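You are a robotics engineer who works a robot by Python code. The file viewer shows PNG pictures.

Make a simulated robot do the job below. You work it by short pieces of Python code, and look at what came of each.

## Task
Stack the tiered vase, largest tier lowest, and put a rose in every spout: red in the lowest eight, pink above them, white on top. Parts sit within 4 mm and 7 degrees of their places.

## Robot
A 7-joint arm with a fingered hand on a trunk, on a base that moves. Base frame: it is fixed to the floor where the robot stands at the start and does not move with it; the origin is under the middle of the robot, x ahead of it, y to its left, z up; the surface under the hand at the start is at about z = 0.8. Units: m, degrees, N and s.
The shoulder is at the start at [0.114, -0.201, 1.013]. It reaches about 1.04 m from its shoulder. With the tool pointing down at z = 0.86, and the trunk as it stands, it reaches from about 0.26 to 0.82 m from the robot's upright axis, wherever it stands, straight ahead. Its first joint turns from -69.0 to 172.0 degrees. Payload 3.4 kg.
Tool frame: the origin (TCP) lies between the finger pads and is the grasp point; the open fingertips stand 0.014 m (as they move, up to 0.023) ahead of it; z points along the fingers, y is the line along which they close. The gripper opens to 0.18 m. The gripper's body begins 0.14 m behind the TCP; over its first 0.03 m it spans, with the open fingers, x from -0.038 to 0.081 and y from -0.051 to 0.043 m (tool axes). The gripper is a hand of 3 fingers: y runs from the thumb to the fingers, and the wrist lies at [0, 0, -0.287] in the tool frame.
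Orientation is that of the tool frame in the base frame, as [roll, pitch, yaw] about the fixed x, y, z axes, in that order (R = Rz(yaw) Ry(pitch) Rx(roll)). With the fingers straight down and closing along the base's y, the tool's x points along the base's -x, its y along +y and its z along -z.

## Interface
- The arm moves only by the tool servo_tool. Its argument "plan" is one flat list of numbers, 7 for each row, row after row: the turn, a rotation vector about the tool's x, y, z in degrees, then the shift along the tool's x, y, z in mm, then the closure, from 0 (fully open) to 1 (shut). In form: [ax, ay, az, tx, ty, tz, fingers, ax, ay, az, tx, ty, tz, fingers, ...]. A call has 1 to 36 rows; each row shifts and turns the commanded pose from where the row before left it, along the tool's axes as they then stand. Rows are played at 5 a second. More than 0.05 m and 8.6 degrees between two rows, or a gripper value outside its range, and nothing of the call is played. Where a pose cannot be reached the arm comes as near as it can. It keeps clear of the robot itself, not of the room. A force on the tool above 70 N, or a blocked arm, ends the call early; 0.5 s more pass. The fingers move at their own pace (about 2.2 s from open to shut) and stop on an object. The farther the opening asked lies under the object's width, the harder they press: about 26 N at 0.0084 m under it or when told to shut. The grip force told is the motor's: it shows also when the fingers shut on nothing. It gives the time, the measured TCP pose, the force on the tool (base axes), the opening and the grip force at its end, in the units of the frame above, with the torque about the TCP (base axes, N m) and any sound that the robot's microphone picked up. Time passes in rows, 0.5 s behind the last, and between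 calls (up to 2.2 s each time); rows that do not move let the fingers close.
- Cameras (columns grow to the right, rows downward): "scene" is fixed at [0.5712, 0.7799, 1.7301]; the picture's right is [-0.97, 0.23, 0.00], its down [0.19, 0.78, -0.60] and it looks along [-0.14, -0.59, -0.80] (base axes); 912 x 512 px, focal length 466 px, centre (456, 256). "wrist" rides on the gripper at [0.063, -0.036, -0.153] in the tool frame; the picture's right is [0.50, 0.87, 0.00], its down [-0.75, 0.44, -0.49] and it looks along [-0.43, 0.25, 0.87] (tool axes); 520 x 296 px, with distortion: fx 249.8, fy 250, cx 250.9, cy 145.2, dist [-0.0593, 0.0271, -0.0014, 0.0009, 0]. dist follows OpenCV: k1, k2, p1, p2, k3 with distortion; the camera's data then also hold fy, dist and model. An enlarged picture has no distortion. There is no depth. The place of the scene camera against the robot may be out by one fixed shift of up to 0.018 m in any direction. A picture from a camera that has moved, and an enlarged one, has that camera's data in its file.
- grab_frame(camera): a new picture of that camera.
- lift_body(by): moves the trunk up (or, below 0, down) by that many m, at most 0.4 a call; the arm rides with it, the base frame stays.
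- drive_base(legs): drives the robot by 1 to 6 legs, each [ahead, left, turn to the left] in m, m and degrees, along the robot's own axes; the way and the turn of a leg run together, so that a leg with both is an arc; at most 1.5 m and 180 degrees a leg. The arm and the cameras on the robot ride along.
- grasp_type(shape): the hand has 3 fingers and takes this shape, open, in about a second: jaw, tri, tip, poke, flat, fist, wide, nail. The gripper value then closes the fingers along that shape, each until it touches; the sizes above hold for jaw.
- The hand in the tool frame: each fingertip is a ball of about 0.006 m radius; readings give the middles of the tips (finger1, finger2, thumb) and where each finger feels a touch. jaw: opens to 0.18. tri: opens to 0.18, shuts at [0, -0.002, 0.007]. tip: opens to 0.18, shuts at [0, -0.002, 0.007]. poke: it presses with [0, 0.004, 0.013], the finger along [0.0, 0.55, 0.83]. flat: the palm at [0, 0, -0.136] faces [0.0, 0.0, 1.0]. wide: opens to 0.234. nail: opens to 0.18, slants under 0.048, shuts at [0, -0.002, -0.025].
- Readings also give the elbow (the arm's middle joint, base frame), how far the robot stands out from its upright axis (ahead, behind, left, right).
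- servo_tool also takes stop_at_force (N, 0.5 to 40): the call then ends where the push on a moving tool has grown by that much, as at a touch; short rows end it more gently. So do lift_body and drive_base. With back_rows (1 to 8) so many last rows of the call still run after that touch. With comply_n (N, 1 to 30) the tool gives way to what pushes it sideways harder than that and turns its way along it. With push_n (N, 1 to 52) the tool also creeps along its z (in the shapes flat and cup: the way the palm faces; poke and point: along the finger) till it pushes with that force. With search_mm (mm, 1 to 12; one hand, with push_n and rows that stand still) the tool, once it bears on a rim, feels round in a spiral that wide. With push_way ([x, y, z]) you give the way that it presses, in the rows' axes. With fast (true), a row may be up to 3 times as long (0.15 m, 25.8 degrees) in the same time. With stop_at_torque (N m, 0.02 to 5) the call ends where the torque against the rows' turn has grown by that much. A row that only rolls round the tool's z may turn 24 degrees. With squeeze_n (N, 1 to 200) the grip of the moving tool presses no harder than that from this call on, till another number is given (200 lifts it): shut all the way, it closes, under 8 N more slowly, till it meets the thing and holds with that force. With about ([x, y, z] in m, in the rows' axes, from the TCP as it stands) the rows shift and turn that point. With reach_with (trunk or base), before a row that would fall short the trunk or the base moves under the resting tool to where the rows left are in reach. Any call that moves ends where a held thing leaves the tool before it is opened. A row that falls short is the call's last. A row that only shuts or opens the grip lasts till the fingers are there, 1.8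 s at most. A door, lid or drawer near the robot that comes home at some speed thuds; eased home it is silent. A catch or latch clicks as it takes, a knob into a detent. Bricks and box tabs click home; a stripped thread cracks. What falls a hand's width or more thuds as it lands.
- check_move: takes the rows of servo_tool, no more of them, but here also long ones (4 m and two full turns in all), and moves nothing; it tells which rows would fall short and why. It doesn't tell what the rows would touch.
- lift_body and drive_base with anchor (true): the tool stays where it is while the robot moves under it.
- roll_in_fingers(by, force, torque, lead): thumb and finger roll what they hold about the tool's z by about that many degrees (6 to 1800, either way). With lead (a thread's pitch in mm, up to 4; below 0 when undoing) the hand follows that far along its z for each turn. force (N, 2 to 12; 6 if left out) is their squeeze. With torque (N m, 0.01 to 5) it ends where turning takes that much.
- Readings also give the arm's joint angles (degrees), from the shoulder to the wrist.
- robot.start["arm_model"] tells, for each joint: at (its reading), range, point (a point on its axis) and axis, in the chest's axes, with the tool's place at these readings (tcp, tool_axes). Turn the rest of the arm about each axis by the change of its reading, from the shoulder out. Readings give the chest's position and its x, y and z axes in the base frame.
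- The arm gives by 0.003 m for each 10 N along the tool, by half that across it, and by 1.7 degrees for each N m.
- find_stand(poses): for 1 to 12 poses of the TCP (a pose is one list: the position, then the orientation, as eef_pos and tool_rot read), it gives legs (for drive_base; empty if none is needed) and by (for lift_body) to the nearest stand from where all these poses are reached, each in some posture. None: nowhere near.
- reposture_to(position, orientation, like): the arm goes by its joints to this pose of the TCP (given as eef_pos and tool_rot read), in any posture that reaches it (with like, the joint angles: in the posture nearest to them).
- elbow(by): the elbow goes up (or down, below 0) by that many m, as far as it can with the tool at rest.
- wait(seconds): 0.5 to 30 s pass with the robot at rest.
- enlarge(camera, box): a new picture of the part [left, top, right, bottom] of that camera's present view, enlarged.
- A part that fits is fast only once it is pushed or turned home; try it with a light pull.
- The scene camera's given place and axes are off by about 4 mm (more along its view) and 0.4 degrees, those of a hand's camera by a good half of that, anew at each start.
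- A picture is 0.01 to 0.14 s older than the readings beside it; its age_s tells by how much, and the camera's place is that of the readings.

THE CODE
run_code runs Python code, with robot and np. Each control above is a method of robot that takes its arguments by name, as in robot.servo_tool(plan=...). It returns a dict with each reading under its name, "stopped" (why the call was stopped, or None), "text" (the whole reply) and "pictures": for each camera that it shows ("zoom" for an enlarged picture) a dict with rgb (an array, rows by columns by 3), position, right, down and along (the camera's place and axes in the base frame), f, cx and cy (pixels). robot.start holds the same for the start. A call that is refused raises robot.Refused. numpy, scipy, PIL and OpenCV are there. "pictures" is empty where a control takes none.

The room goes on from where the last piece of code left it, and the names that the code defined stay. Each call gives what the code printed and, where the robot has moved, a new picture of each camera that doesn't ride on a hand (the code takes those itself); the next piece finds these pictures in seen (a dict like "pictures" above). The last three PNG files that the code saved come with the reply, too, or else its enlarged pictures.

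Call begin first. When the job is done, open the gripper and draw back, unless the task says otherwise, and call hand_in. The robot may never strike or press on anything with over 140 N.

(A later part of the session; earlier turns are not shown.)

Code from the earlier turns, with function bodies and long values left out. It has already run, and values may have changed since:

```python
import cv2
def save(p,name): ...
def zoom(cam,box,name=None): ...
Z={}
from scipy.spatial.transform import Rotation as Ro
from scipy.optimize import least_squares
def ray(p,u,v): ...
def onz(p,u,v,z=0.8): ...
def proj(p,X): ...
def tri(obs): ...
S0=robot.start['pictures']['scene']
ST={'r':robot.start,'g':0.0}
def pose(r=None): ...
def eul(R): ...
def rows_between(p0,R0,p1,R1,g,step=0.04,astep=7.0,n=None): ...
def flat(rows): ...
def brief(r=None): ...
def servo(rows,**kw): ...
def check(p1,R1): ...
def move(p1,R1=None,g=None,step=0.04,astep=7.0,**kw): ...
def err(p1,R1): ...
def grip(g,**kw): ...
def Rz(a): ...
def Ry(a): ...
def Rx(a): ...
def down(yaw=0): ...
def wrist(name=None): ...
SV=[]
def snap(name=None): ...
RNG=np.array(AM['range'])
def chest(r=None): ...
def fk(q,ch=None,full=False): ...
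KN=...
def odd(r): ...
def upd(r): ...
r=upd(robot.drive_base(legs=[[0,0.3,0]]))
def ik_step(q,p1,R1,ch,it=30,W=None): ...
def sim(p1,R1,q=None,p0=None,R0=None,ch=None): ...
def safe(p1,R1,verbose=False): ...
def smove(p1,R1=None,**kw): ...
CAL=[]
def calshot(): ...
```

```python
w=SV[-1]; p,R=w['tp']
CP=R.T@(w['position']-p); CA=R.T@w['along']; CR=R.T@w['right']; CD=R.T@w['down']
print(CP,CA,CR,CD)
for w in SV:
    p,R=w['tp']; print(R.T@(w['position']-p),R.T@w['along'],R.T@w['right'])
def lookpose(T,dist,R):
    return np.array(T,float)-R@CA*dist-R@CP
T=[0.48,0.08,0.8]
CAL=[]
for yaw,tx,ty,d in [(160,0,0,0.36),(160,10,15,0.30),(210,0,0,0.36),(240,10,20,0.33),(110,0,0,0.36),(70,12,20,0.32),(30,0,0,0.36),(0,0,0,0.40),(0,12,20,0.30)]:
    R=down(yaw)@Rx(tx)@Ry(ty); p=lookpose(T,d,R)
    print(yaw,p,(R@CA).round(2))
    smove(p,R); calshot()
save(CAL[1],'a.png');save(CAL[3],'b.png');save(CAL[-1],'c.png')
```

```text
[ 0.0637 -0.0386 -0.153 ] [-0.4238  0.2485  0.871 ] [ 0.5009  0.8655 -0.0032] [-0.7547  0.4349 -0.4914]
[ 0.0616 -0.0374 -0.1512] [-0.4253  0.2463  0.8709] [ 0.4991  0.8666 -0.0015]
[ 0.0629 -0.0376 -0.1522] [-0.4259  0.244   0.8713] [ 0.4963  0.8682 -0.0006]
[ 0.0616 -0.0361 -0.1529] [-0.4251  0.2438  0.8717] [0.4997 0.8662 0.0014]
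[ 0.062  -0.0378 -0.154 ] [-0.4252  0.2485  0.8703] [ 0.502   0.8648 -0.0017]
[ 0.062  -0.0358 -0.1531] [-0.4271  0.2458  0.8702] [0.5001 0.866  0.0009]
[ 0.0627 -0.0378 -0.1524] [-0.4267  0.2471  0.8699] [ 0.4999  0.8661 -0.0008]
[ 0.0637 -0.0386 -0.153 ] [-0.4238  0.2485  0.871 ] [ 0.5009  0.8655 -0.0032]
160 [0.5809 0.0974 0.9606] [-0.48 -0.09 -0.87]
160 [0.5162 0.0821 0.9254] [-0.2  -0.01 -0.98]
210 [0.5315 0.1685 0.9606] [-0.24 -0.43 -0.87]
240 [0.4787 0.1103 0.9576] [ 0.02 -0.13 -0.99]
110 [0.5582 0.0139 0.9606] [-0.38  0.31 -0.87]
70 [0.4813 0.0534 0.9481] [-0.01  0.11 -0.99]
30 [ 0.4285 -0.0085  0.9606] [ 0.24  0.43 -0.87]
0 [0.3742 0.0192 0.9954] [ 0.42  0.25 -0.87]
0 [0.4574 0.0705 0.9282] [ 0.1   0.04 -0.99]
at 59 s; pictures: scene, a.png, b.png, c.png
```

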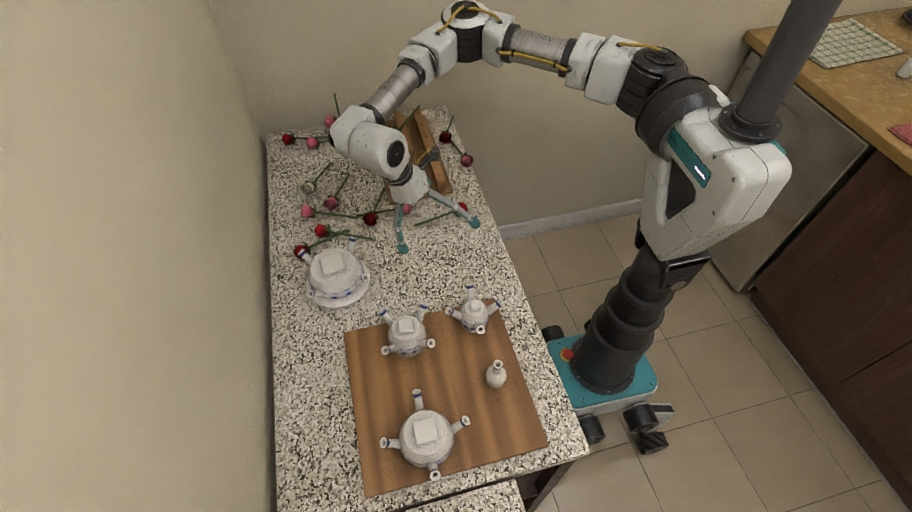

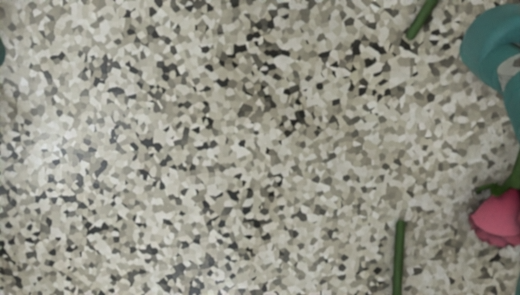

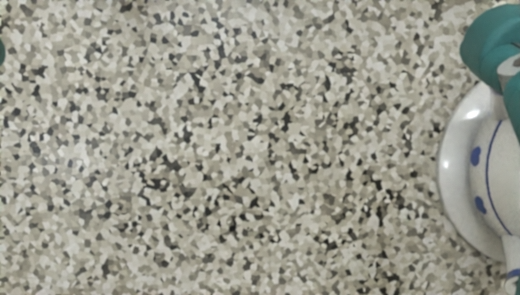

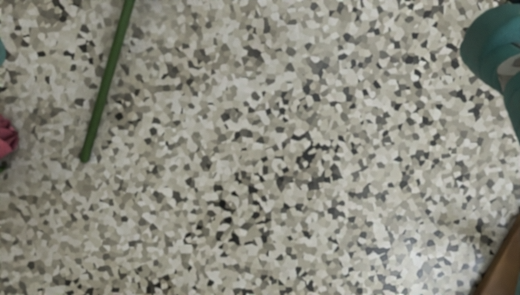

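```python
def ortho(p,x0,x1,y0,y1,z,res=0.0005):
    # picture: columns along -y ... simple: col = x, row = -y
    xs=np.arange(x0,x1,res); ys=np.arange(y1,y0,-res)
    X,Y=np.meshgrid(xs,ys); uv=proj(p,np.c_[X.ravel(),Y.ravel(),np.full(X.size,z)]).astype(np.float32)
    im=cv2.remap(p['rgb'],uv[:,0].reshape(X.shape),uv[:,1].reshape(X.shape),cv2.INTER_CUBIC)
    h,w_=p['rgb'].shape[:2]
    m=((uv[:,0]>2)&(uv[:,0]<w_-3)&(uv[:,1]>2)&(uv[:,1]<h-3)).reshape(X.shape)
    return im,m,X,Y
def hp(im):
    g=cv2.cvtColor(im,cv2.COLOR_RGB2GRAY).astype(np.float32)
    return cv2.GaussianBlur(g,(0,0),1.2)-cv2.GaussianBlur(g,(0,0),10)
def match_plane(pa,pb,box,z=0.8,res=0.0005,ps=24,sr=30,stepn=30,thr=0.75):
    A,ma,X,Y=ortho(pa,*box,z,res); B,mb,_,_=ortho(pb,*box,z,res)
    def sat(im): 
        f=im.astype(int); return (f.max(2)-f.min(2))>45
    ma=ma&~sat(A)
    a=hp(A);b=hp(B);out=[]
    for i in range(ps+sr,a.shape[0]-ps-sr,stepn):
        for j in range(ps+sr,a.shape[1]-ps-sr,stepn):
            if ma[i-ps:i+ps+1,j-ps:j+ps+1].mean()<0.995 or not mb[i-ps:i+ps+1,j-ps:j+ps+1].all(): continue
            t=a[i-ps:i+ps+1,j-ps:j+ps+1]
            if t.std()<8: continue
            c=cv2.matchTemplate(b[i-ps-sr:i+ps+sr+1,j-ps-sr:j+ps+sr+1],t,cv2.TM_CCOEFF_NORMED)
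            k=np.unravel_index(c.argmax(),c.shape)
            if c[k]<thr or min(k)==0 or max(k)==2*sr: continue
            di=k[0]-sr+0.5*(c[k[0]-1,k[1]]-c[k[0]+1,k[1]])/(c[k[0]-1,k[1]]-2*c[k]+c[k[0]+1,k[1]])
            dj=k[1]-sr+0.5*(c[k[0],k[1]-1]-c[k[0],k[1]+1])/(c[k[0],k[1]-1]-2*c[k]+c[k[0],k[1]+1])
            Pa=np.array([X[i,j],Y[i,j],z]); Pb=Pa+[dj*res,-di*res,0]
            out.append((proj(pa,Pa)[0],proj(pb,Pb)[0],Pa,Pb))
    return out
M={}
for i in range(len(CAL)):
    for j in range(i+1,len(CAL)):
        m=match_plane(CAL[i],CAL[j],(0.29,0.68,-0.12,0.25)); M[i,j]=m
        if m: d=np.array([x[3]-x[2] for x in m])*1000; print(i,j,len(m),np.median(d,0)[:2].round(2),d.std(0)[:2].round(2))
```

```text
0 1 204 [0.64 0.74] [0.11 0.16]
0 2 215 [-0.26 -3.18] [0.06 0.22]
0 3 170 [-0.48 -6.44] [0.26 0.3 ]
0 4 205 [4.93 2.21] [0.14 0.12]
0 5 157 [7.57 0.37] [0.14 0.27]
0 6 169 [ 7.39 -2.86] [0.27 0.49]
0 7 192 [ 8.44 -8.82] [0.09 0.2 ]
0 8 136 [ 8.58 -4.58] [0.22 0.46]
1 2 170 [-0.89 -3.9 ] [0.08 0.08]
1 3 131 [-1.1  -7.12] [0.18 0.23]
1 4 168 [4.31 1.44] [0.2  0.15]
1 5 121 [ 6.92 -0.47] [0.05 0.14]
1 6 134 [ 6.63 -3.67] [0.15 0.31]
1 7 156 [ 7.73 -9.64] [0.13 0.11]
1 8 103 [ 7.77 -5.36] [0.15 0.29]
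2 3 220 [-0.1  -3.16] [0.3  0.18]
2 4 170 [5.25 5.35] [0.14 0.18]
2 5 160 [7.83 3.35] [0.2  0.16]
2 6 194 [7.79 0.04] [0.46 0.27]
2 7 210 [ 8.72 -5.65] [0.11 0.15]
2 8 151 [ 9.  -1.6] [0.37 0.23]
3 4 156 [5.53 8.59] [0.16 0.35]
3 5 133 [8.16 6.36] [0.11 0.25]
3 6 170 [8.   3.02] [0.16 0.2 ]
3 7 177 [ 8.65 -2.52] [0.21 0.13]
3 8 124 [9.02 1.39] [0.16 0.11]
4 5 182 [ 2.74 -1.91] [0.15 0.21]
4 6 169 [ 2.56 -4.96] [0.2  0.36]
4 7 185 [  3.49 -10.97] [0.17 0.2 ]
4 8 122 [ 3.66 -6.66] [0.16 0.26]
5 6 197 [-0.17 -3.08] [0.16 0.25]
5 7 182 [ 0.68 -8.97] [0.21 0.29]
5 8 127 [ 0.91 -4.79] [0.13 0.15]
6 7 253 [ 0.72 -5.74] [0.39 0.52]
6 8 175 [ 1.03 -1.66] [0.06 0.18]
7 8 199 [0.3 4. ] [0.28 0.32]
at 59 s; pictures: none, as the robot has not moved
```

```python
def camR(p): 
    R=np.array([p['right'],p['down'],p['along']],float).T
    return Ro.from_matrix(R).as_matrix()
def withpose(p,pos,R):
    q=dict(p); q['position']=pos; q['right'],q['down'],q['along']=R.T; return q
def applyc(p,he,dn=None):
    R=camR(p); pos=np.array(p['position'],float)+R@he[:3]; R=R@Ro.from_rotvec(he[3:6]).as_matrix()
    if dn is not None: pos=pos+dn[:3]; R=Ro.from_rotvec(dn[3:6]).as_matrix()@R
    return withpose(p,pos,R)
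def onzv(p,uv,z):
    d=np.c_[(uv[:,0]-p['cx'])/p['f'],(uv[:,1]-p['cy'])/p.get('fy',p['f']),np.ones(len(uv))]@np.array([p['right'],p['down'],p['along']])
    return p['position']+d*((z-p['position'][2])/d[:,2])[:,None]
MM={k:(np.array([x[0] for x in m]),np.array([x[1] for x in m])) for k,m in M.items() if len(m)>5}
n=len(CAL)
def res(x,sp=0.0006,sr=np.radians(0.1),free=True):
    he=x[:6]; z=x[6]; cams=[applyc(CAL[i],he,x[7+6*i:13+6*i] if free else None) for i in range(n)]
    out=[]
    for (i,j),(a,b) in MM.items():
        out.append(((onzv(cams[i],a[::4],z)-onzv(cams[j],b[::4],z))[:,:2]).ravel()/0.00015)
    d=x[7:].reshape(-1,6)
    out+= [d[:,:3].ravel()/sp,d[:,3:].ravel()/sr,he[:3]/0.003,he[3:]/np.radians(0.3)]
    return np.concatenate(out)
x0=np.zeros(7+6*n);x0[6]=0.8
s=least_squares(res,x0,x_scale=0.001,loss='soft_l1')
print('he',s.x[:3]*1000,np.degrees(s.x[3:6]),'z',s.x[6],'rms',np.sqrt(np.mean(s.fun**2)))
d=s.x[7:].reshape(-1,6); print(np.c_[d[:,:3]*1000,np.degrees(d[:,3:])].round(2))
cov=np.linalg.inv(s.jac.T@s.jac); print(np.sqrt(np.diag(cov))[:7]*[1000,1000,1000,57,57,57,1000])
for z in CAL:
    p,R=z['tp']; print(R.T@(z['position']-p)*1000,np.degrees(Ro.from_matrix(R.T@camR(z)).as_rotvec()),z['f'],z.get('fy'))
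```

```text
he [ 3.1215 -4.0213 42.9358] [-0.0584  0.0655  0.1576] z 0.7951232887043381 rms 0.6855044268803854
[[ 0.1   0.3  -2.25  0.06  0.06 -0.02]
 [ 0.16 -0.63  4.5   0.01 -0.   -0.05]
 [-0.6  -0.23 -1.67  0.07  0.03 -0.06]
 [ 0.01  0.25  1.51  0.06  0.07  0.06]
 [-0.26 -0.2  -2.22  0.03  0.15  0.04]
 [-0.54  0.78  2.51 -0.07  0.05 -0.06]
 [ 0.51 -0.78 -0.01  0.06 -0.02  0.03]
 [ 0.97  4.81 -5.88  0.07 -0.01  0.02]
 [-0.11 -0.27  5.48  0.01  0.1   0.01]]
[ 0.4051  0.6237 14.1862  0.0427  0.0635  0.1468  1.8454]
[  63.2863  -36.6319 -152.7707] [-26.6569 -15.4757  58.5925] 451.5 None
[  62.5553  -37.2493 -152.6281] [-26.7522 -15.5606  58.6308] 451.5 None
[  64.8215  -36.3668 -152.4279] [-26.75   -15.5362  58.5398] 451.5 None
[  62.8415  -36.3911 -152.7039] [-26.7938 -15.2927  58.7137] 451.5 None
[  62.8808  -37.9523 -152.734 ] [-26.6599 -15.4978  58.5093] 451.5 None
[  62.1994  -35.5515 -152.0418] [-26.6484 -15.4441  58.6459] 451.5 None
[  63.2175  -34.7982 -151.5318] [-26.6244 -15.4426  58.7114] 451.5 None
[  62.7321  -39.6109 -152.7306] [-26.6489 -15.4189  58.6263] 451.5 None
[  64.0088  -35.8414 -152.0834] [-26.9241 -15.4611  58.6607] 451.5 None
at 59 s; pictures: none, as the robot has not moved
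```

```python
def res(x,sp=0.0006,sr=np.radians(0.1),src='cam'):
    he=x[:6]; z=x[6]
    cams=[applyc(CAL[i] if src=='cam' else CALT[i],he,x[7+6*i:13+6*i]) for i in range(n)]
    out=[]
    for (i,j),(a,b) in MM.items():
        out.append((proj(cams[j],onzv(cams[i],a[::4],z))-b[::4]).ravel()/0.3)
    d=x[7:].reshape(-1,6)
    out+= [d[:,:3].ravel()/sp,d[:,3:].ravel()/sr,he[:3]/0.003,he[3:]/np.radians(0.3)]
    return np.concatenate(out)
CP0=np.mean([z['tp'][1].T@(z['position']-z['tp'][0]) for z in CAL+SV],0)
CR0=Ro.from_matrix([z['tp'][1].T@camR(z) for z in CAL+SV]).mean().as_matrix()
print(CP0,CR0)
CALT=[withpose(z,z['tp'][0]+z['tp'][1]@CP0,z['tp'][1]@CR0) for z in CAL]
for src in ['tcp','cam']:
    s=least_squares(res,x0,x_scale=0.001,kwargs=dict(src=src))
    print(src,'he',s.x[:3]*1000,np.degrees(s.x[3:6]),'z',s.x[6],'rms',np.sqrt(np.mean(s.fun**2)))
    d=s.x[7:].reshape(-1,6); print(np.c_[d[:,:3]*1000,np.degrees(d[:,3:])].round(2))
    cov=np.linalg.inv(s.jac.T@s.jac); print(np.sqrt(np.diag(cov))[:7]*[1000,1000,1000,57,57,57,1000])
```

```text
[ 0.0629 -0.0369 -0.1525] [[ 0.4998 -0.7539 -0.4264]
 [ 0.8662  0.4351  0.2459]
 [ 0.0001 -0.4922  0.8705]]
tcp he [ 3.9122 -2.5334  0.2257] [-0.0675  0.0931  0.0352] z 0.8009005570651389 rms 0.42072145150819346
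[[ 0.11 -0.1  -0.28  0.11  0.02  0.01]
 [-0.62  0.2  -0.06  0.1   0.08 -0.05]
 [ 0.5  -0.4   0.2   0.04  0.11  0.01]
 [ 0.38 -0.06  0.27  0.07 -0.04 -0.04]
 [ 1.01  0.39 -0.26  0.08  0.06  0.14]
 [-0.6   0.58 -0.78 -0.1   0.01 -0.06]
 [ 0.02  0.22  0.43  0.03  0.04 -0.04]
 [ 0.42 -0.41  0.    0.04  0.07  0.04]
 [-1.22 -0.4   0.49  0.13  0.03 -0.05]]
[0.3239 0.4214 2.0451 0.0357 0.0518 0.1121 1.0662]
cam he [ 3.5784 -3.0494 -0.5367] [-0.0589  0.1186  0.0232] z 0.7989653397017823 rms 0.42647732078933864
[[ 0.46  0.3  -0.55  0.06  0.04 -0.02]
 [-0.37 -0.37 -0.56  0.05 -0.   -0.04]
 [-0.77 -0.29  0.22  0.07  0.02 -0.06]
 [ 0.29  0.21 -0.01  0.08  0.1   0.07]
 [ 0.29 -0.29 -0.52  0.02  0.13  0.04]
 [-0.12  0.32 -0.14 -0.06  0.02 -0.05]
 [ 0.8  -1.36  1.36  0.1   0.    0.04]
 [-0.37  2.29 -0.06  0.11  0.01  0.04]
 [-0.2  -0.82  0.27 -0.    0.08  0.02]]
[0.3248 0.4228 2.0489 0.0357 0.0518 0.1118 1.0699]
at 59 s; pictures: none, as the robot has not moved
```

```python
HE=np.array([0.00375,-0.0028,0.0,*np.radians([-0.063,0.105,0.03])])
def fixw(z):
    # average of the camera's own pose and that from the TCP reading, then the mount error
    p,R=z['tp']; pos=0.5*(np.array(z['position'])+p+R@CP0)
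    Rm=Ro.from_matrix([camR(z),R@CR0]).mean().as_matrix()
    q=applyc(withpose(z,pos,Rm),HE); return q
smove([0.42,0.0,1.22],down(0)); brief()
SZ=[zoom('scene',b) for b in ([350,215,502,301],[330,180,482,266],[400,170,552,256])]
sc=robot.grab_frame(camera='scene')['pictures']['scene']
print(sc['position'],S0['position'])
CALF=[fixw(z) for z in CAL]
MS={}
for a,sz in enumerate(SZ):
    for i in range(n):
        m=match_plane(CALF[i],sz,(0.27,0.72,-0.15,0.28),sr=50); 
        if len(m)>5:
            MS[a,i]=(np.array([x[0] for x in m]),np.array([x[1] for x in m]))
            d=np.array([x[3]-x[2] for x in m])*1000; print(a,i,len(m),np.median(d,0)[:2].round(2),d.std(0)[:2].round(2))
```

```text
pos [ 0.4188 -0.0017  1.2196] rot [180.0, -0.1, -179.9] F [0.6, 0.1, 0.3] w 0.1797 gf 0.0 stop None
[0.5712 0.7799 1.7301] [0.5712 0.7799 1.7301]
0 0 216 [-3.43 -0.82] [0.16 0.34]
0 1 172 [-4.31 -1.15] [0.23 0.32]
0 2 257 [-4.32 -1.48] [0.22 0.57]
0 3 219 [-3.45 -0.6 ] [0.18 0.51]
0 4 207 [-3.72 -1.27] [0.2  0.36]
0 5 225 [-4.15 -1.37] [0.16 0.69]
0 6 257 [-3.22 -0.79] [0.38 0.73]
0 7 256 [-3.97  0.5 ] [0.18 0.48]
0 8 176 [-4.78 -1.21] [0.21 0.49]
1 0 133 [-3.52 -0.87] [0.13 0.36]
1 1 104 [-4.5  -1.27] [0.17 0.32]
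1 2 122 [-4.4  -1.79] [0.14 0.52]
1 3 75 [-3.55 -0.75] [0.15 0.48]
1 4 151 [-3.84 -1.15] [0.18 0.39]
1 5 164 [-4.24 -1.28] [0.14 0.65]
1 6 164 [-3.24 -1.25] [0.38 0.61]
1 7 173 [-4.1   0.28] [0.17 0.42]
1 8 121 [-4.9  -1.51] [0.2  0.42]
2 0 53 [-3.62 -0.6 ] [0.1  0.28]
2 1 37 [-4.6  -0.99] [0.13 0.24]
2 2 35 [-4.52 -1.25] [0.08 0.32]
2 3 37 [-3.64 -0.32] [0.07 0.36]
2 4 91 [-3.93 -0.95] [0.12 0.32]
2 5 103 [-4.28 -0.67] [0.14 0.52]
2 6 100 [-3.55 -0.77] [0.24 0.58]
2 7 114 [-4.18  0.52] [0.14 0.37]
2 8 81 [-4.98 -1.43] [0.17 0.38]
at 61 s; pictures: scene, 115_zoom.png, 116_zoom.png, 117_zoom.png
```

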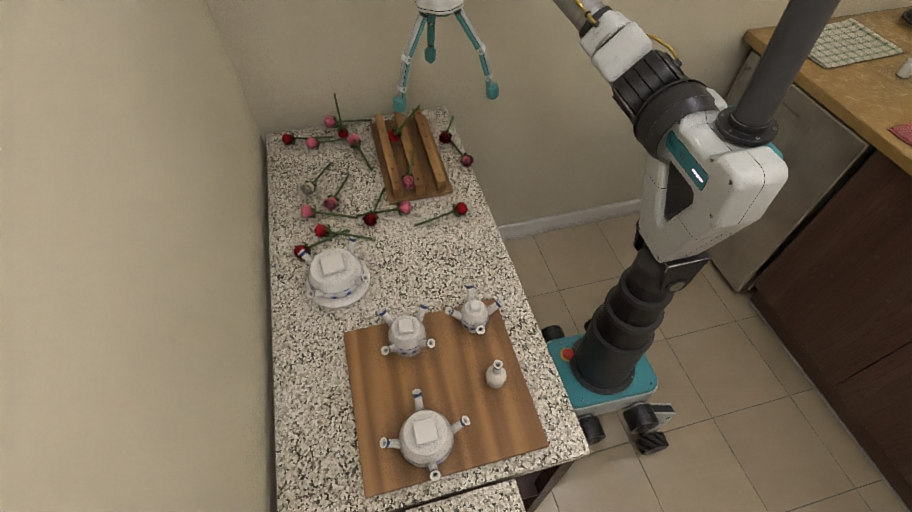

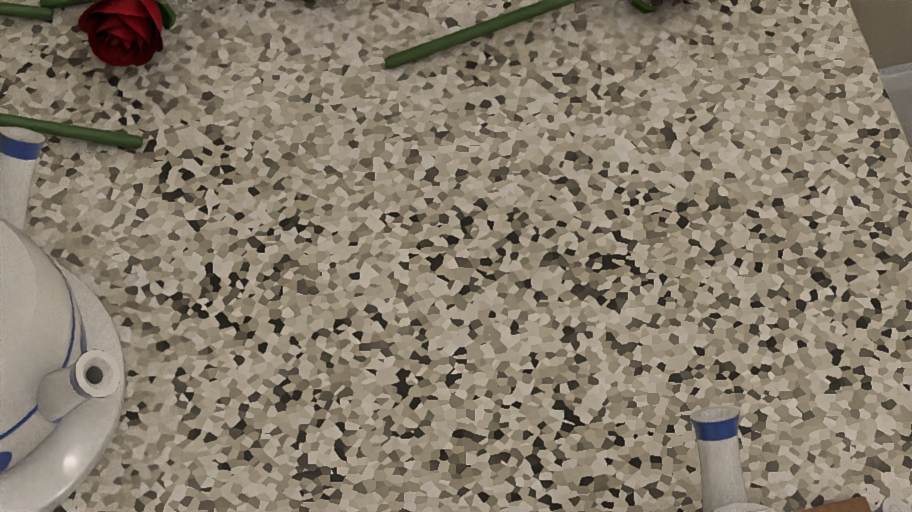

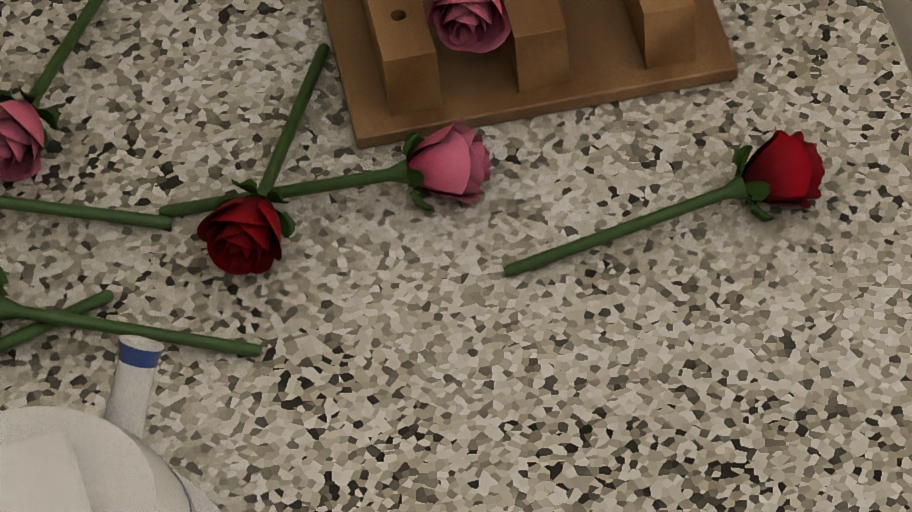

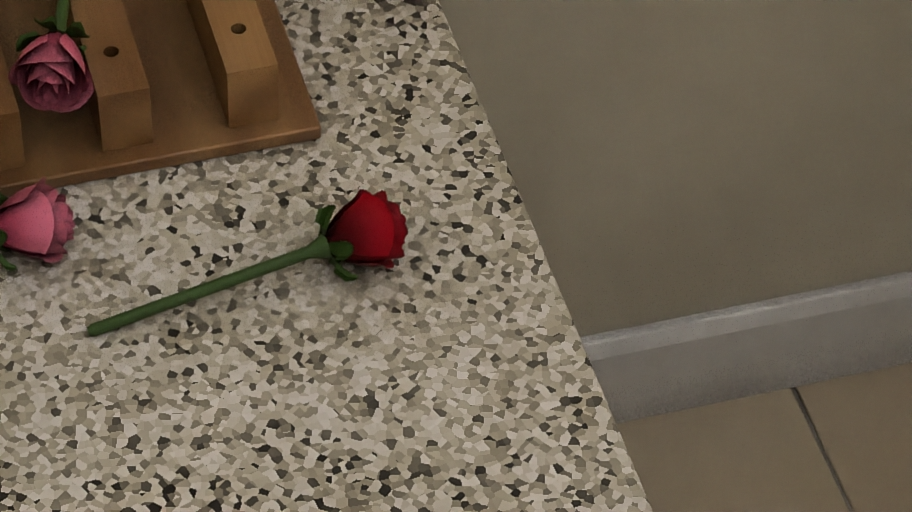

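```python
def avgw(z):
    p,R=z['tp']; pos=0.5*(np.array(z['position'])+p+R@CP0)
    return withpose(z,pos,Ro.from_matrix([camR(z),R@CR0]).mean().as_matrix())
CALA=[avgw(z) for z in CAL]
def res2(x,sp=0.0005,sr=np.radians(0.08)):
    he=x[:6]; z=x[6]; se=x[-6:]
    cams=[applyc(CALA[i],he,x[7+6*i:13+6*i]) for i in range(n)]
    ss=[applyc(q,se) for q in SZ]
    out=[]
    for (i,j),(a,b) in MM.items():
        out.append((proj(cams[j],onzv(cams[i],a[::4],z))-b[::4]).ravel()/0.3)
    for (k,i),(a,b) in MS.items():
        out.append((proj(ss[k],onzv(cams[i],a[::2],z))-b[::2]).ravel()/0.5)
    d=x[7:-6].reshape(-1,6)
    out+= [d[:,:3].ravel()/sp,d[:,3:].ravel()/sr,he[:3]/0.003,he[3:]/np.radians(0.3),se[:3]/0.012,se[3:]/np.radians(0.4)]
    return np.concatenate(out)
x0=np.zeros(13+6*n);x0[6]=0.8
s=least_squares(res2,x0,x_scale=0.001,loss='soft_l1')
print('he',s.x[:3]*1000,np.degrees(s.x[3:6]),'z',s.x[6],'rms',np.sqrt(np.mean(s.fun**2)))
print('se',s.x[-6:-3]*1000,np.degrees(s.x[-3:]))
d=s.x[7:-6].reshape(-1,6); print(np.c_[d[:,:3]*1000,np.degrees(d[:,3:])].round(2))
cov=np.linalg.inv(s.jac.T@s.jac); sd=np.sqrt(np.diag(cov)); print(sd[:7]*[1000,1000,1000,57,57,57,1000],sd[-6:]*[1000,1000,1000,57,57,57])
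HE=s.x[:6].copy();SE=s.x[-6:].copy();ZT=s.x[6]
```

```text
he [ 3.7642 -2.708  -0.5936] [-0.0637  0.0941  0.0461] z 0.8003219118499051 rms 0.3822487044449528
se [-5.4032  3.3896  0.0899] [ 0.1142  0.0898 -0.2451]
[[ 0.33  0.12 -0.32  0.05  0.03  0.01]
 [-0.38 -0.01 -0.23  0.03  0.03 -0.04]
 [-0.14 -0.51  0.22  0.04  0.05 -0.02]
 [ 0.21  0.1   0.15  0.06 -0.02  0.02]
 [ 0.71 -0.02 -0.31  0.04  0.1   0.09]
 [-0.45  0.49 -0.4  -0.11 -0.02 -0.06]
 [ 0.39 -0.35  0.99  0.02  0.   -0.01]
 [-0.01  1.07 -0.06  0.06  0.01  0.02]
 [-0.75 -0.5   0.42  0.02  0.04 -0.02]]
[0.3376 0.4914 1.9112 0.0344 0.0474 0.11   1.2219] [1.5064 0.8259 5.4482 0.0102 0.0699 0.0913]
at 61 s; pictures: none, as the robot has not moved
```

```python
def sz(box,name=None):
    return applyc(zoom('scene',box,name),SE)
SF=applyc(S0,SE)
def sz_at(X,half=76,name=None):
    u,v=proj(SF,X)[0]; hh=half*512/912
    u=np.clip(u,half,912-half); v=np.clip(v,hh,512-hh)
    return sz([round(u-half),round(v-hh),round(u+half),round(v+hh)],name)
def wz(box,name=None):
    z=zoom('wrist',box,name); z['tp']=pose(); return fixw(z)
def wcam():
    p,R=pose(); q=withpose({'f':249.8,'fy':250.,'cx':250.9,'cy':145.2},p+R@CP0,R@CR0); return applyc(q,HE)
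def wz_at(X,half=60,name=None):
    u,v=proj(wcam(),X)[0]; hh=half*296/520
    u=np.clip(u,half,520-half); v=np.clip(v,hh,296-hh)
    return wz([round(u-half),round(v-hh),round(u+half),round(v+hh)],name)
def wfull(name=None):
    return fixw(wrist(name))
def settle(t=0.6): return upd(robot.wait(seconds=t))
MAP=[]
for v0 in range(85,470,75):
    for u0 in (260,370,470):
        if u0==470 and v0<230: continue
        MAP.append(sz([u0,v0,u0+152,v0+86]))
print(len(MAP))
VB=[]
T=[0.695,0.118,0.87]
for yaw,tx,ty,d in [(0,0,0,0.27),(-20+80,5,0,0.27)]:
    R=down(yaw)@Rx(tx)@Ry(ty); p=lookpose(T,d,R); print(p)
    smove(p,R); settle(); VB.append(wz_at(T,95))
save(VB[0],'a.png');save(VB[1],'b.png')
```

```text
Traceback (most recent call last):
  File "code18", line 23, in <module>
    MAP.append(sz([u0,v0,u0+152,v0+86]))
               ~~^^^^^^^^^^^^^^^^^^^^^^
  File "code18", line 2, in sz
    return applyc(zoom('scene',box,name),SE)
                  ~~~~^^^^^^^^^^^^^^^^^^
  File "code2", line 2, in zoom
    r=robot.enlarge(camera=cam,box=[int(b) for b in box]); p=r['pictures']['zoom']
Refused: 546 is not a number from 0 to 512
at 61 s; pictures: 130_zoom.png, 131_zoom.png, 132_zoom.png
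```

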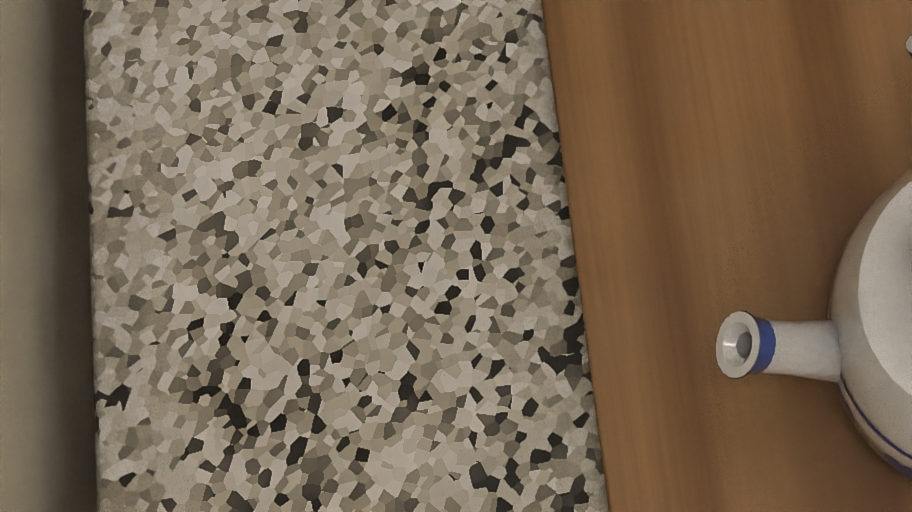

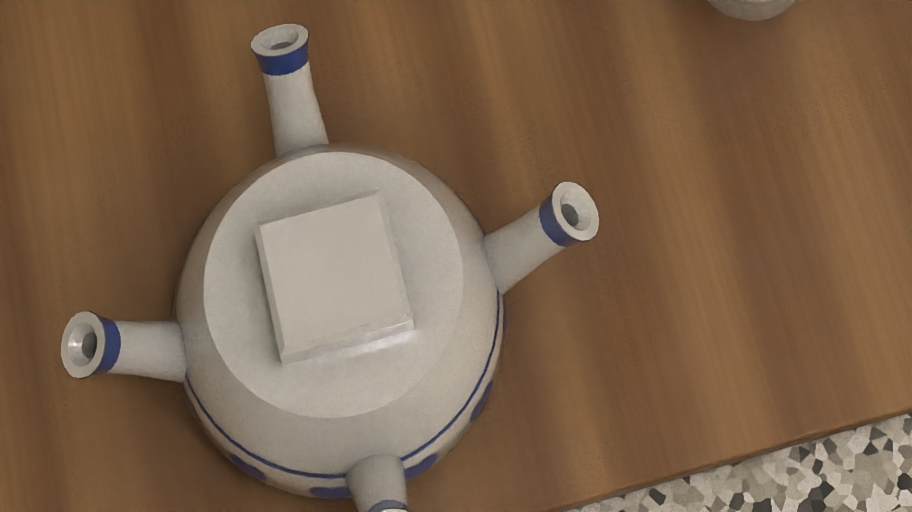

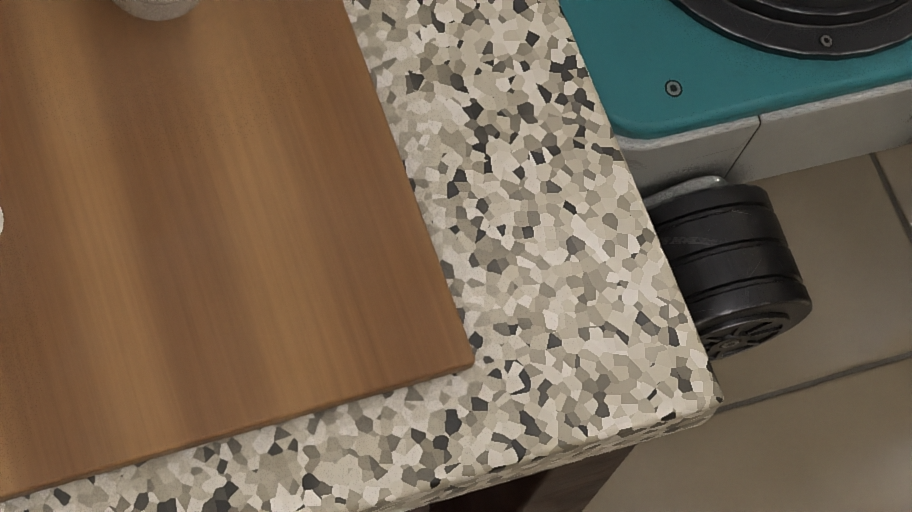

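```python
VB=[]
T=[0.695,0.118,0.87]
for yaw,tx,ty,d in [(-10,0,0,0.29),(-70+360-200,10,15,0.30)]:
    R=down(yaw)@Rx(tx)@Ry(ty); p=lookpose(T,d,R); print(p)
    smove(p,R); settle(); VB.append(wz_at(T,100))
save(VB[0],'a.png');save(VB[1],'b.png')
```

```text
[0.6309 0.0953 0.9696]
[0.7094 0.0848 0.9954]
at 68 s; pictures: scene, a.png, b.png
```

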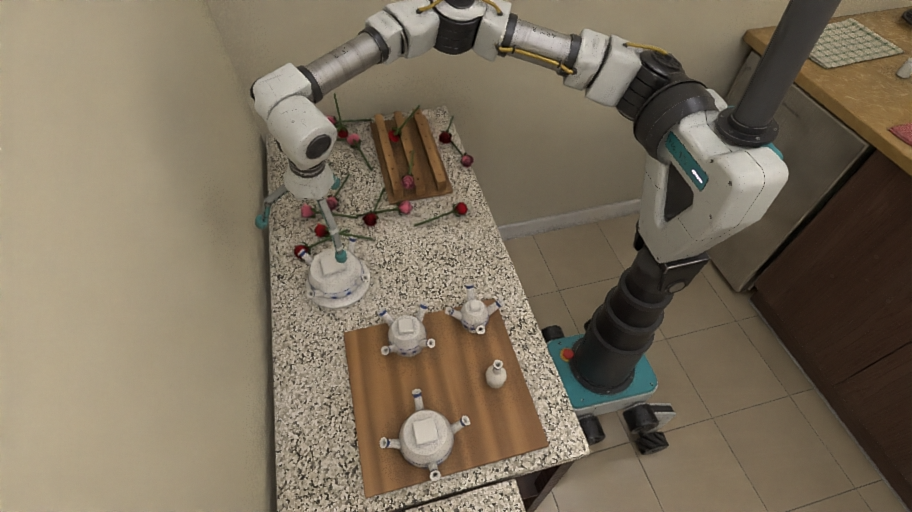

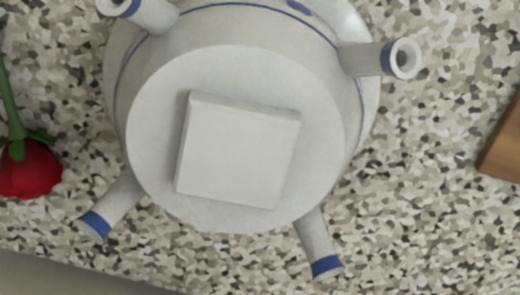

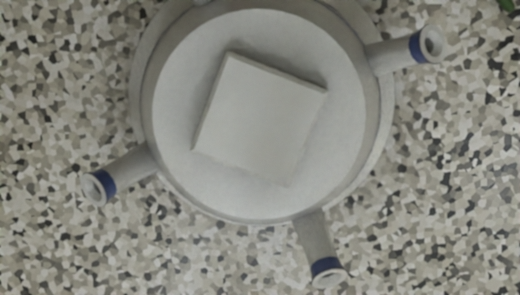

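```python
ZB=applyc(Z['base'],SE);ZM=applyc(Z['mid'],SE);ZG=applyc(Z['big'],SE)
def tri2(pa,la,pb,lb):
    for a in la:
        best=min([tri([(pa,*a),(pb,*b)])+(b,) for b in lb],key=lambda t:t[1][0]+abs(t[0][2]-0.9)*20)
        print(a,best[2],best[0],best[1])
print('peg');tri2(ZB,[(329,166),(448,133),(480,228),(352,264)],VB[0],[(190,100),(300,120),(275,208),(176,192)])
tri2(ZB,[(329,166),(448,133),(480,228),(352,264)],VB[1],[(228,54),(325,93),(287,185),(194,148)])
print('spouts');tri2(ZB,[(219,132),(528,45),(601,285),(275,381)],VB[0],[(405,58),(113,3),(91,231),(328,274)])
tri2(ZB,[(219,132),(601,285),(275,381)],VB[1],[(432,44),(93,187),(330,279)])
```

```text
peg
(329, 166) (176, 192) [0.7283 0.0874 0.8763] [0.25, 0.25]
(448, 133) (190, 100) [0.6823 0.0799 0.8736] [0.9, 0.9]
(480, 228) (300, 120) [0.6746 0.1283 0.8737] [0.61, 0.61]
(352, 264) (275, 208) [0.7228 0.1343 0.874 ] [0.52, 0.52]
(329, 166) (194, 148) [0.7213 0.1213 0.9181] [0.18, 0.18]
(448, 133) (325, 93) [0.6819 0.0808 0.8759] [0.9, 0.9]
(480, 228) (287, 185) [0.675  0.1276 0.8733] [0.21, 0.21]
(352, 264) (194, 148) [0.7226 0.133  0.873 ] [0.87, 0.87]
spouts
(219, 132) (91, 231) [0.7705 0.0546 0.869 ] [0.04, 0.04]
(528, 45) (113, 3) [0.6497 0.0397 0.872 ] [1.42, 1.42]
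(601, 285) (405, 58) [0.6336 0.1608 0.8682] [0.42, 0.42]
(275, 381) (328, 274) [0.7553 0.176  0.8689] [0.41, 0.41]
(219, 132) (93, 187) [0.7464 0.1368 0.966 ] [2.29, 2.29]
(601, 285) (330, 279) [0.6331 0.1608 0.869 ] [0.99, 0.99]
(275, 381) (93, 187) [0.7556 0.1753 0.8674] [0.42, 0.42]
at 68 s; pictures: none, as the robot has not moved
```

```python
smove([0.6,0.2,1.03],down(30))
VT={2:[],3:[],4:[],5:[]}
TC={2:[0.570,0.515,0.85],3:[0.568,0.295,0.85],4:[0.41,0.275,0.85],5:[0.405,0.42,0.85]}
for k,yaw,d,h in [(3,0,0.29,90),(2,30,0.31,100),(5,30,0.27,50),(4,0,0.29,80)]:
    R=down(yaw); p=lookpose(TC[k],d,R); print(p)
    smove(p,R); settle(); VT[k].append(wz_at(TC[k],h))
def montage(ims,name,cols=2,scale=1.0):
    ims=[(i['rgb'] if isinstance(i,dict) else i) for i in ims]
    h=max(i.shape[0] for i in ims);w_=max(i.shape[1] for i in ims)
    rows=(len(ims)+cols-1)//cols; out=np.zeros((rows*h,cols*w_,3),np.uint8)
    for k,i in enumerate(ims): out[(k//cols)*h:(k//cols)*h+i.shape[0],(k%cols)*w_:(k%cols)*w_+i.shape[1]]=i
    if scale!=1: out=cv2.resize(out,None,fx=scale,fy=scale,interpolation=cv2.INTER_CUBIC)
    save(out,name)
montage([VT[k][0] for k in (2,3,4,5)],'a.png')
```

```text
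[0.5088 0.2616 0.9496]
[0.5306 0.4479 0.967 ]
[0.3753 0.37   0.9322]
[0.3508 0.2416 0.9496]
at 80 s; pictures: scene, a.png
```

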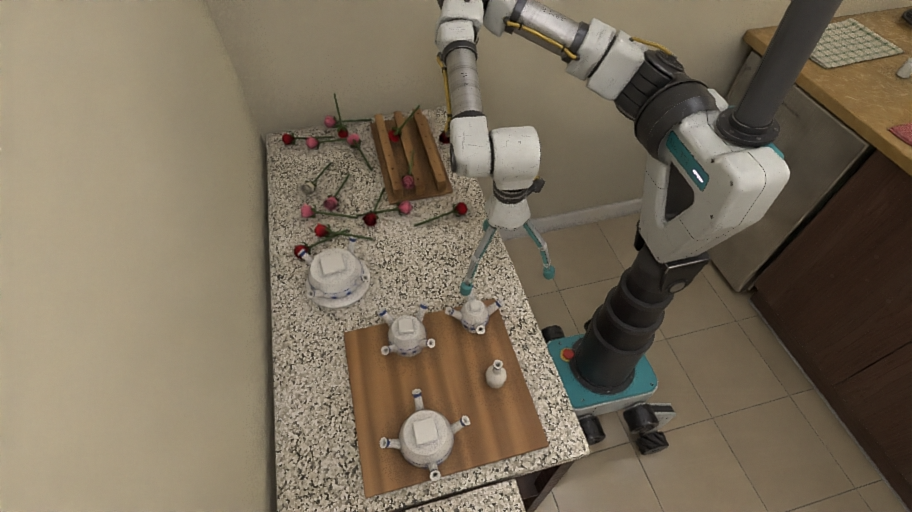

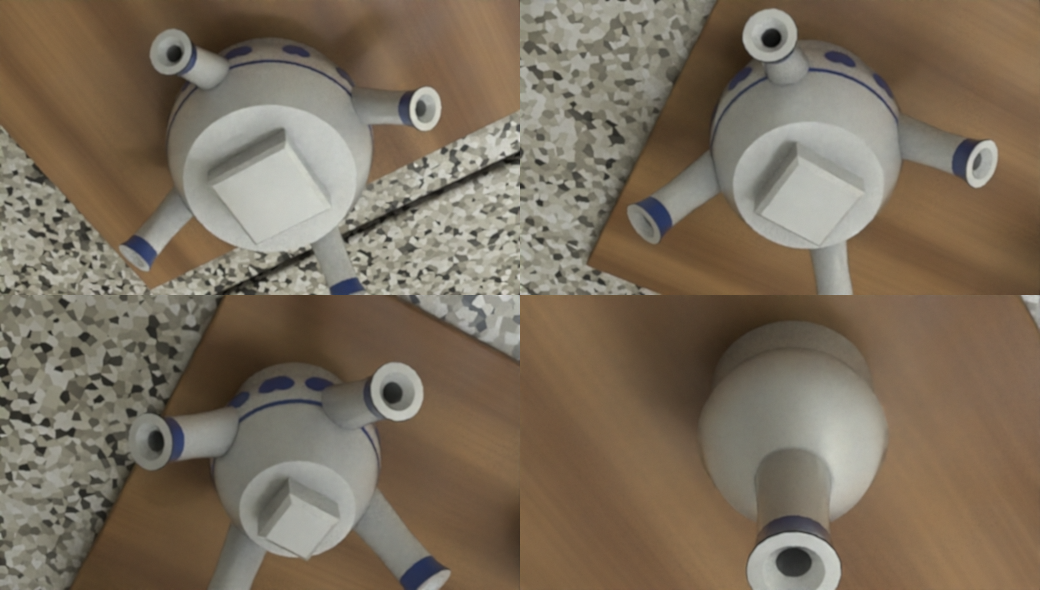

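```python
def tri2(pa,la,pb,lb,z=0.87):
    out=[]
    for b in lb:
        best=min([tri([(pa,*a),(pb,*b)])+(a,) for a in la],key=lambda t:t[1][0]+abs(t[0][2]-z)*100)
        print(best[2],b,best[0],best[1][0]); out.append(best[0])
    return np.array(out)
def sq(P):
    c=P.mean(0); d=P-c; a=np.angle(np.mean(np.exp(4j*np.arctan2(d[:,1],d[:,0]))*-1))/4
    print('  square centre',c,'side',np.linalg.norm(d[:,:2],axis=1).mean()*2**.5,'yaw',np.degrees(a)); return c
def sp(P,c):
    d=P-c; print('  spout r',np.linalg.norm(d[:,:2],axis=1),'az',np.degrees(np.arctan2(d[:,1],d[:,0])),'z',P[:,2])
print('T2');P=tri2(MAP[-2],[(260,227),(378,196),(408,318),(285,347)],VT[2][0],[(215,187),(286,141),(330,205),(258,243)]);c=sq(P)
sp(tri2(MAP[-2],[(279,41),(574,211),(83,345)],VT[2][0],[(172,52),(136,257)]),c)
sp(tri2(ZG,[(377,475)],VT[2][0],[(425,108)]),c)
print('T3');P=tri2(ZM,[(172,238),(248,229),(258,301),(178,311)],VT[3][0],[(239,208),(280,160),(341,195),(302,244)]);c=sq(P)
sp(tri2(ZM,[(72,183),(331,143),(368,375),(94,419)],VT[3][0],[(250,34),(461,163),(125,223)]),c)
print('T4');P=tri2(ZM,[(600,130),(647,124),(657,168),(609,176)],VT[4][0],[(260,237),(293,201),(337,225),(306,263)]);c=sq(P)
sp(tri2(ZM,[(595,26),(782,132),(662,296),(471,184)],VT[4][0],[(152,147),(397,96),(432,287)]),c)
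print('top');tri2(ZG,[(625,37)],VT[5][0],[(274,277)])
```

```text
T2
(260, 227) (215, 187) [0.5866 0.5062 0.8837] 0.44
(378, 196) (286, 141) [0.5501 0.5038 0.8793] 0.39
(408, 318) (330, 205) [0.5487 0.5413 0.8804] 0.48
(285, 347) (258, 243) [0.5858 0.5419 0.8832] 0.3
  square centre [0.5678 0.5233 0.8816] side 0.03669102936015297 yaw 2.0138325871957976
(279, 41) (172, 52) [0.5707 0.4479 0.8757] 0.33
(83, 345) (136, 257) [0.6437 0.5254 0.8753] 0.44
  spout r [0.0755 0.076 ] az [-87.828    1.5769] z [0.8757 0.8753]
(377, 475) (425, 108) [0.5294 0.5769 0.7727] 35.98
  spout r [0.0659] az [125.5993] z [0.7727]
T3
(172, 238) (239, 208) [0.5788 0.2916 0.8812] 0.76
(248, 229) (280, 160) [0.5526 0.2944 0.8819] 0.67
(258, 301) (341, 195) [0.5545 0.3221 0.8811] 0.26
(178, 311) (302, 244) [0.5812 0.3205 0.882 ] 0.85
  square centre [0.5667 0.3071 0.8816] side 0.027486864946675835 yaw -4.522823788700021
(331, 143) (250, 34) [0.5176 0.263  0.876 ] 0.36
(368, 375) (461, 163) [0.5231 0.3553 0.876 ] 0.27
(72, 183) (125, 223) [0.61   0.2581 0.8757] 0.35
  spout r [0.066  0.065  0.0654] az [-138.071   132.1379  -48.5534] z [0.876  0.876  0.8757]
T4
(600, 130) (260, 237) [0.424  0.2836 0.8825] 0.17
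(647, 124) (293, 201) [0.4066 0.2855 0.8826] 0.81
(657, 168) (337, 225) [0.4079 0.3034 0.882 ] 0.65
(609, 176) (306, 263) [0.4257 0.3026 0.8825] 0.08
  square centre [0.416  0.2938 0.8824] side 0.018103429014567816 yaw -4.560326044627703
(595, 26) (152, 147) [0.4135 0.2376 0.8777] 0.69
(782, 132) (397, 96) [0.3596 0.2962 0.8771] 0.28
(662, 296) (432, 287) [0.418  0.3499 0.8761] 1.09
  spout r [0.0563 0.0565 0.0562] az [-92.6349 177.5254  88.0159] z [0.8777 0.8771 0.8761]
top
(625, 37) (274, 277) [0.4071 0.4323 0.8813] 0.21
at 80 s; pictures: none, as the robot has not moved
```

```python
smove([0.40,0.26,1.05],down(0))
Rh=Ry(-70)@down(0)
print(Rh)
smove([0.68,0.35,1.15],Rh)
grip(0.85);grip(0.85); print(ST['r']['gripper_width'],ST['r']['fingertips'])
def marks(p,X,col=(255,0,0),r=3):
    im=p['rgb'].copy()
    for u,v in proj(p,X): cv2.circle(im,(int(round(u)),int(round(v))),r,col,1)
    return im
def tipsw():
    p,R=pose(); return np.array(ST['r']['fingertips'])@R.T+p
z=sz_at(pose()[0]-0.03*Rh[:,2]); save(marks(z,np.r_[tipsw(),[pose()[0]]]),'a.png'); print(z['f'],np.linalg.norm(z['position']-pose()[0]))
z=wz_at(pose()[0],60); save(cv2.resize(marks(z,np.r_[tipsw(),[pose()[0]]]),None,fx=1.7,fy=1.7),'b.png')
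```

```text
[[-0.342   0.      0.9397]
 [ 0.      1.      0.    ]
 [-0.9397  0.     -0.342 ]]
0.0264 [[0.0168, 0.0089, 0.0072], [-0.0167, 0.0097, 0.0077], [0.0, -0.0194, 0.0061]]
2773.3 0.7304490409198198
at 88 s; pictures: scene, a.png, b.png
```

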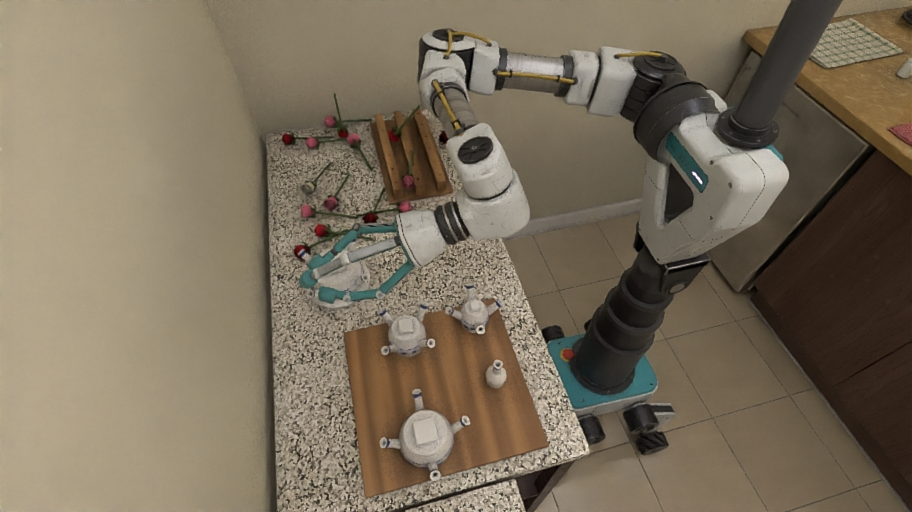

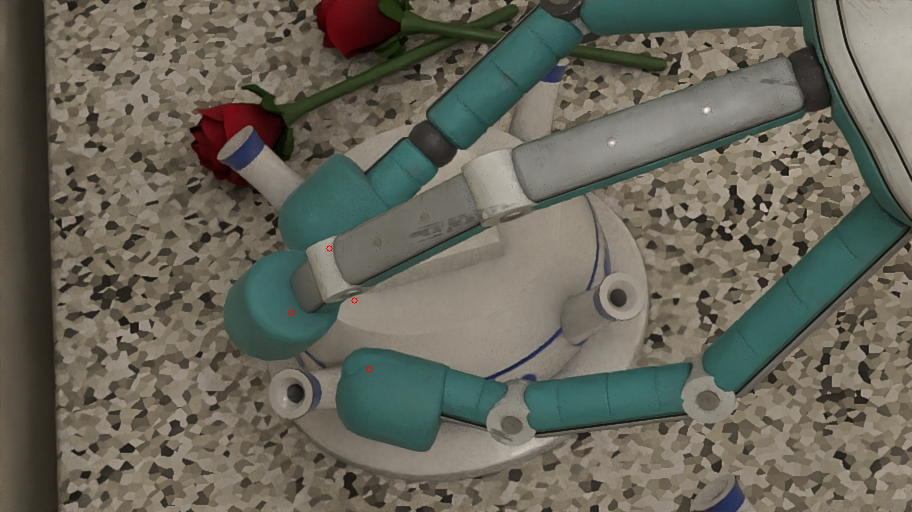

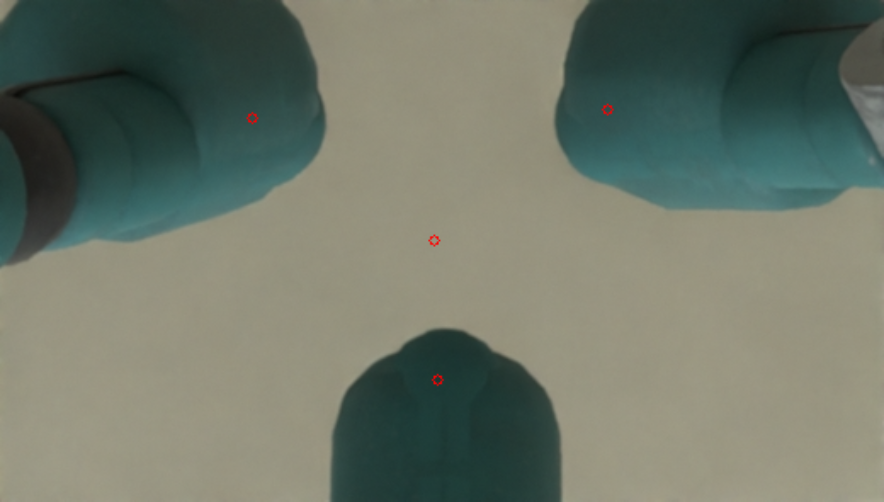

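```python
p=np.array([0.62,0.35,1.15]); v=p-SF['position']; v/=np.linalg.norm(v)
zt=np.array([1,0,-0.1]); zt=zt-v*(zt@v); zt/=np.linalg.norm(zt)
Rp=np.c_[v,np.cross(zt,v),zt]; print(Rp)
smove(p,Rp)
ims=[]
def toolview(z,name=None):
    # resample in the tool's y-z plane, 5 px per mm
    p,R=pose(); ys=np.arange(-0.06,0.04,0.0002); zs=np.arange(-0.07,0.03,0.0002)
    Y,Z_=np.meshgrid(ys,zs); X=p+Y.ravel()[:,None]*R[:,1]+Z_.ravel()[:,None]*R[:,2]
    uv=proj(z,X).astype(np.float32); im=cv2.remap(z['rgb'],uv[:,0].reshape(Y.shape),uv[:,1].reshape(Y.shape),cv2.INTER_CUBIC)
    im=np.clip(im*1.4,0,255).astype(np.uint8)
    for k in range(0,500,50):
        im[k,::4]=(255,255,0); im[::4,k]=(255,255,0)
    cv2.drawMarker(im,(300,350),(255,0,0))
    for t in ST['r']['fingertips']: cv2.circle(im,(int((t[1]+0.06)*5000),int((t[2]+0.07)*5000)),30,(255,0,0),1)
    return im
for sh in ['jaw','tip','nail']:
    if sh!='jaw': upd(robot.grasp_type(shape=sh)); ST['g']=0
    for g in (0.8,0.97):
        grip(g);settle(); print(sh,g,ST['r']['gripper_width'],ST['r']['fingertips'])
        ims.append(toolview(sz_at(pose()[0]-0.02*Rp[:,2])))
montage([ims[i] for i in (0,2,4,1,3,5)],'a.png',cols=3)
```

```text
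[[ 0.0594 -0.06    0.9964]
 [-0.5969  0.7979  0.0836]
 [-0.8001 -0.5998  0.0116]]
jaw 0.8 0.0358 [[0.0211, 0.0117, 0.0068], [-0.0214, 0.0113, 0.0071], [-0.0001, -0.0249, 0.0071]]
jaw 0.97 0.0041 [[0.0078, 0.0043, 0.0072], [-0.0075, 0.0044, 0.0085], [-0.0003, -0.0092, 0.008]]
tip 0.8 0.0355 [[0.0204, 0.0119, 0.0074], [-0.0206, 0.0115, 0.0081], [-0.0004, -0.0242, 0.0071]]
tip 0.97 0.005 [[0.0084, 0.0045, 0.0067], [-0.0077, 0.0038, 0.0068], [0.0005, -0.0084, 0.0074]]
nail 0.8 0.0359 [[0.0206, 0.0127, -0.0254], [-0.0216, 0.0118, -0.0249], [0.0006, -0.0239, -0.0251]]
nail 0.97 0.0057 [[0.0066, 0.0042, -0.0249], [-0.0069, 0.0049, -0.025], [0.0001, -0.0086, -0.0251]]
at 107 s; pictures: scene, a.png
```

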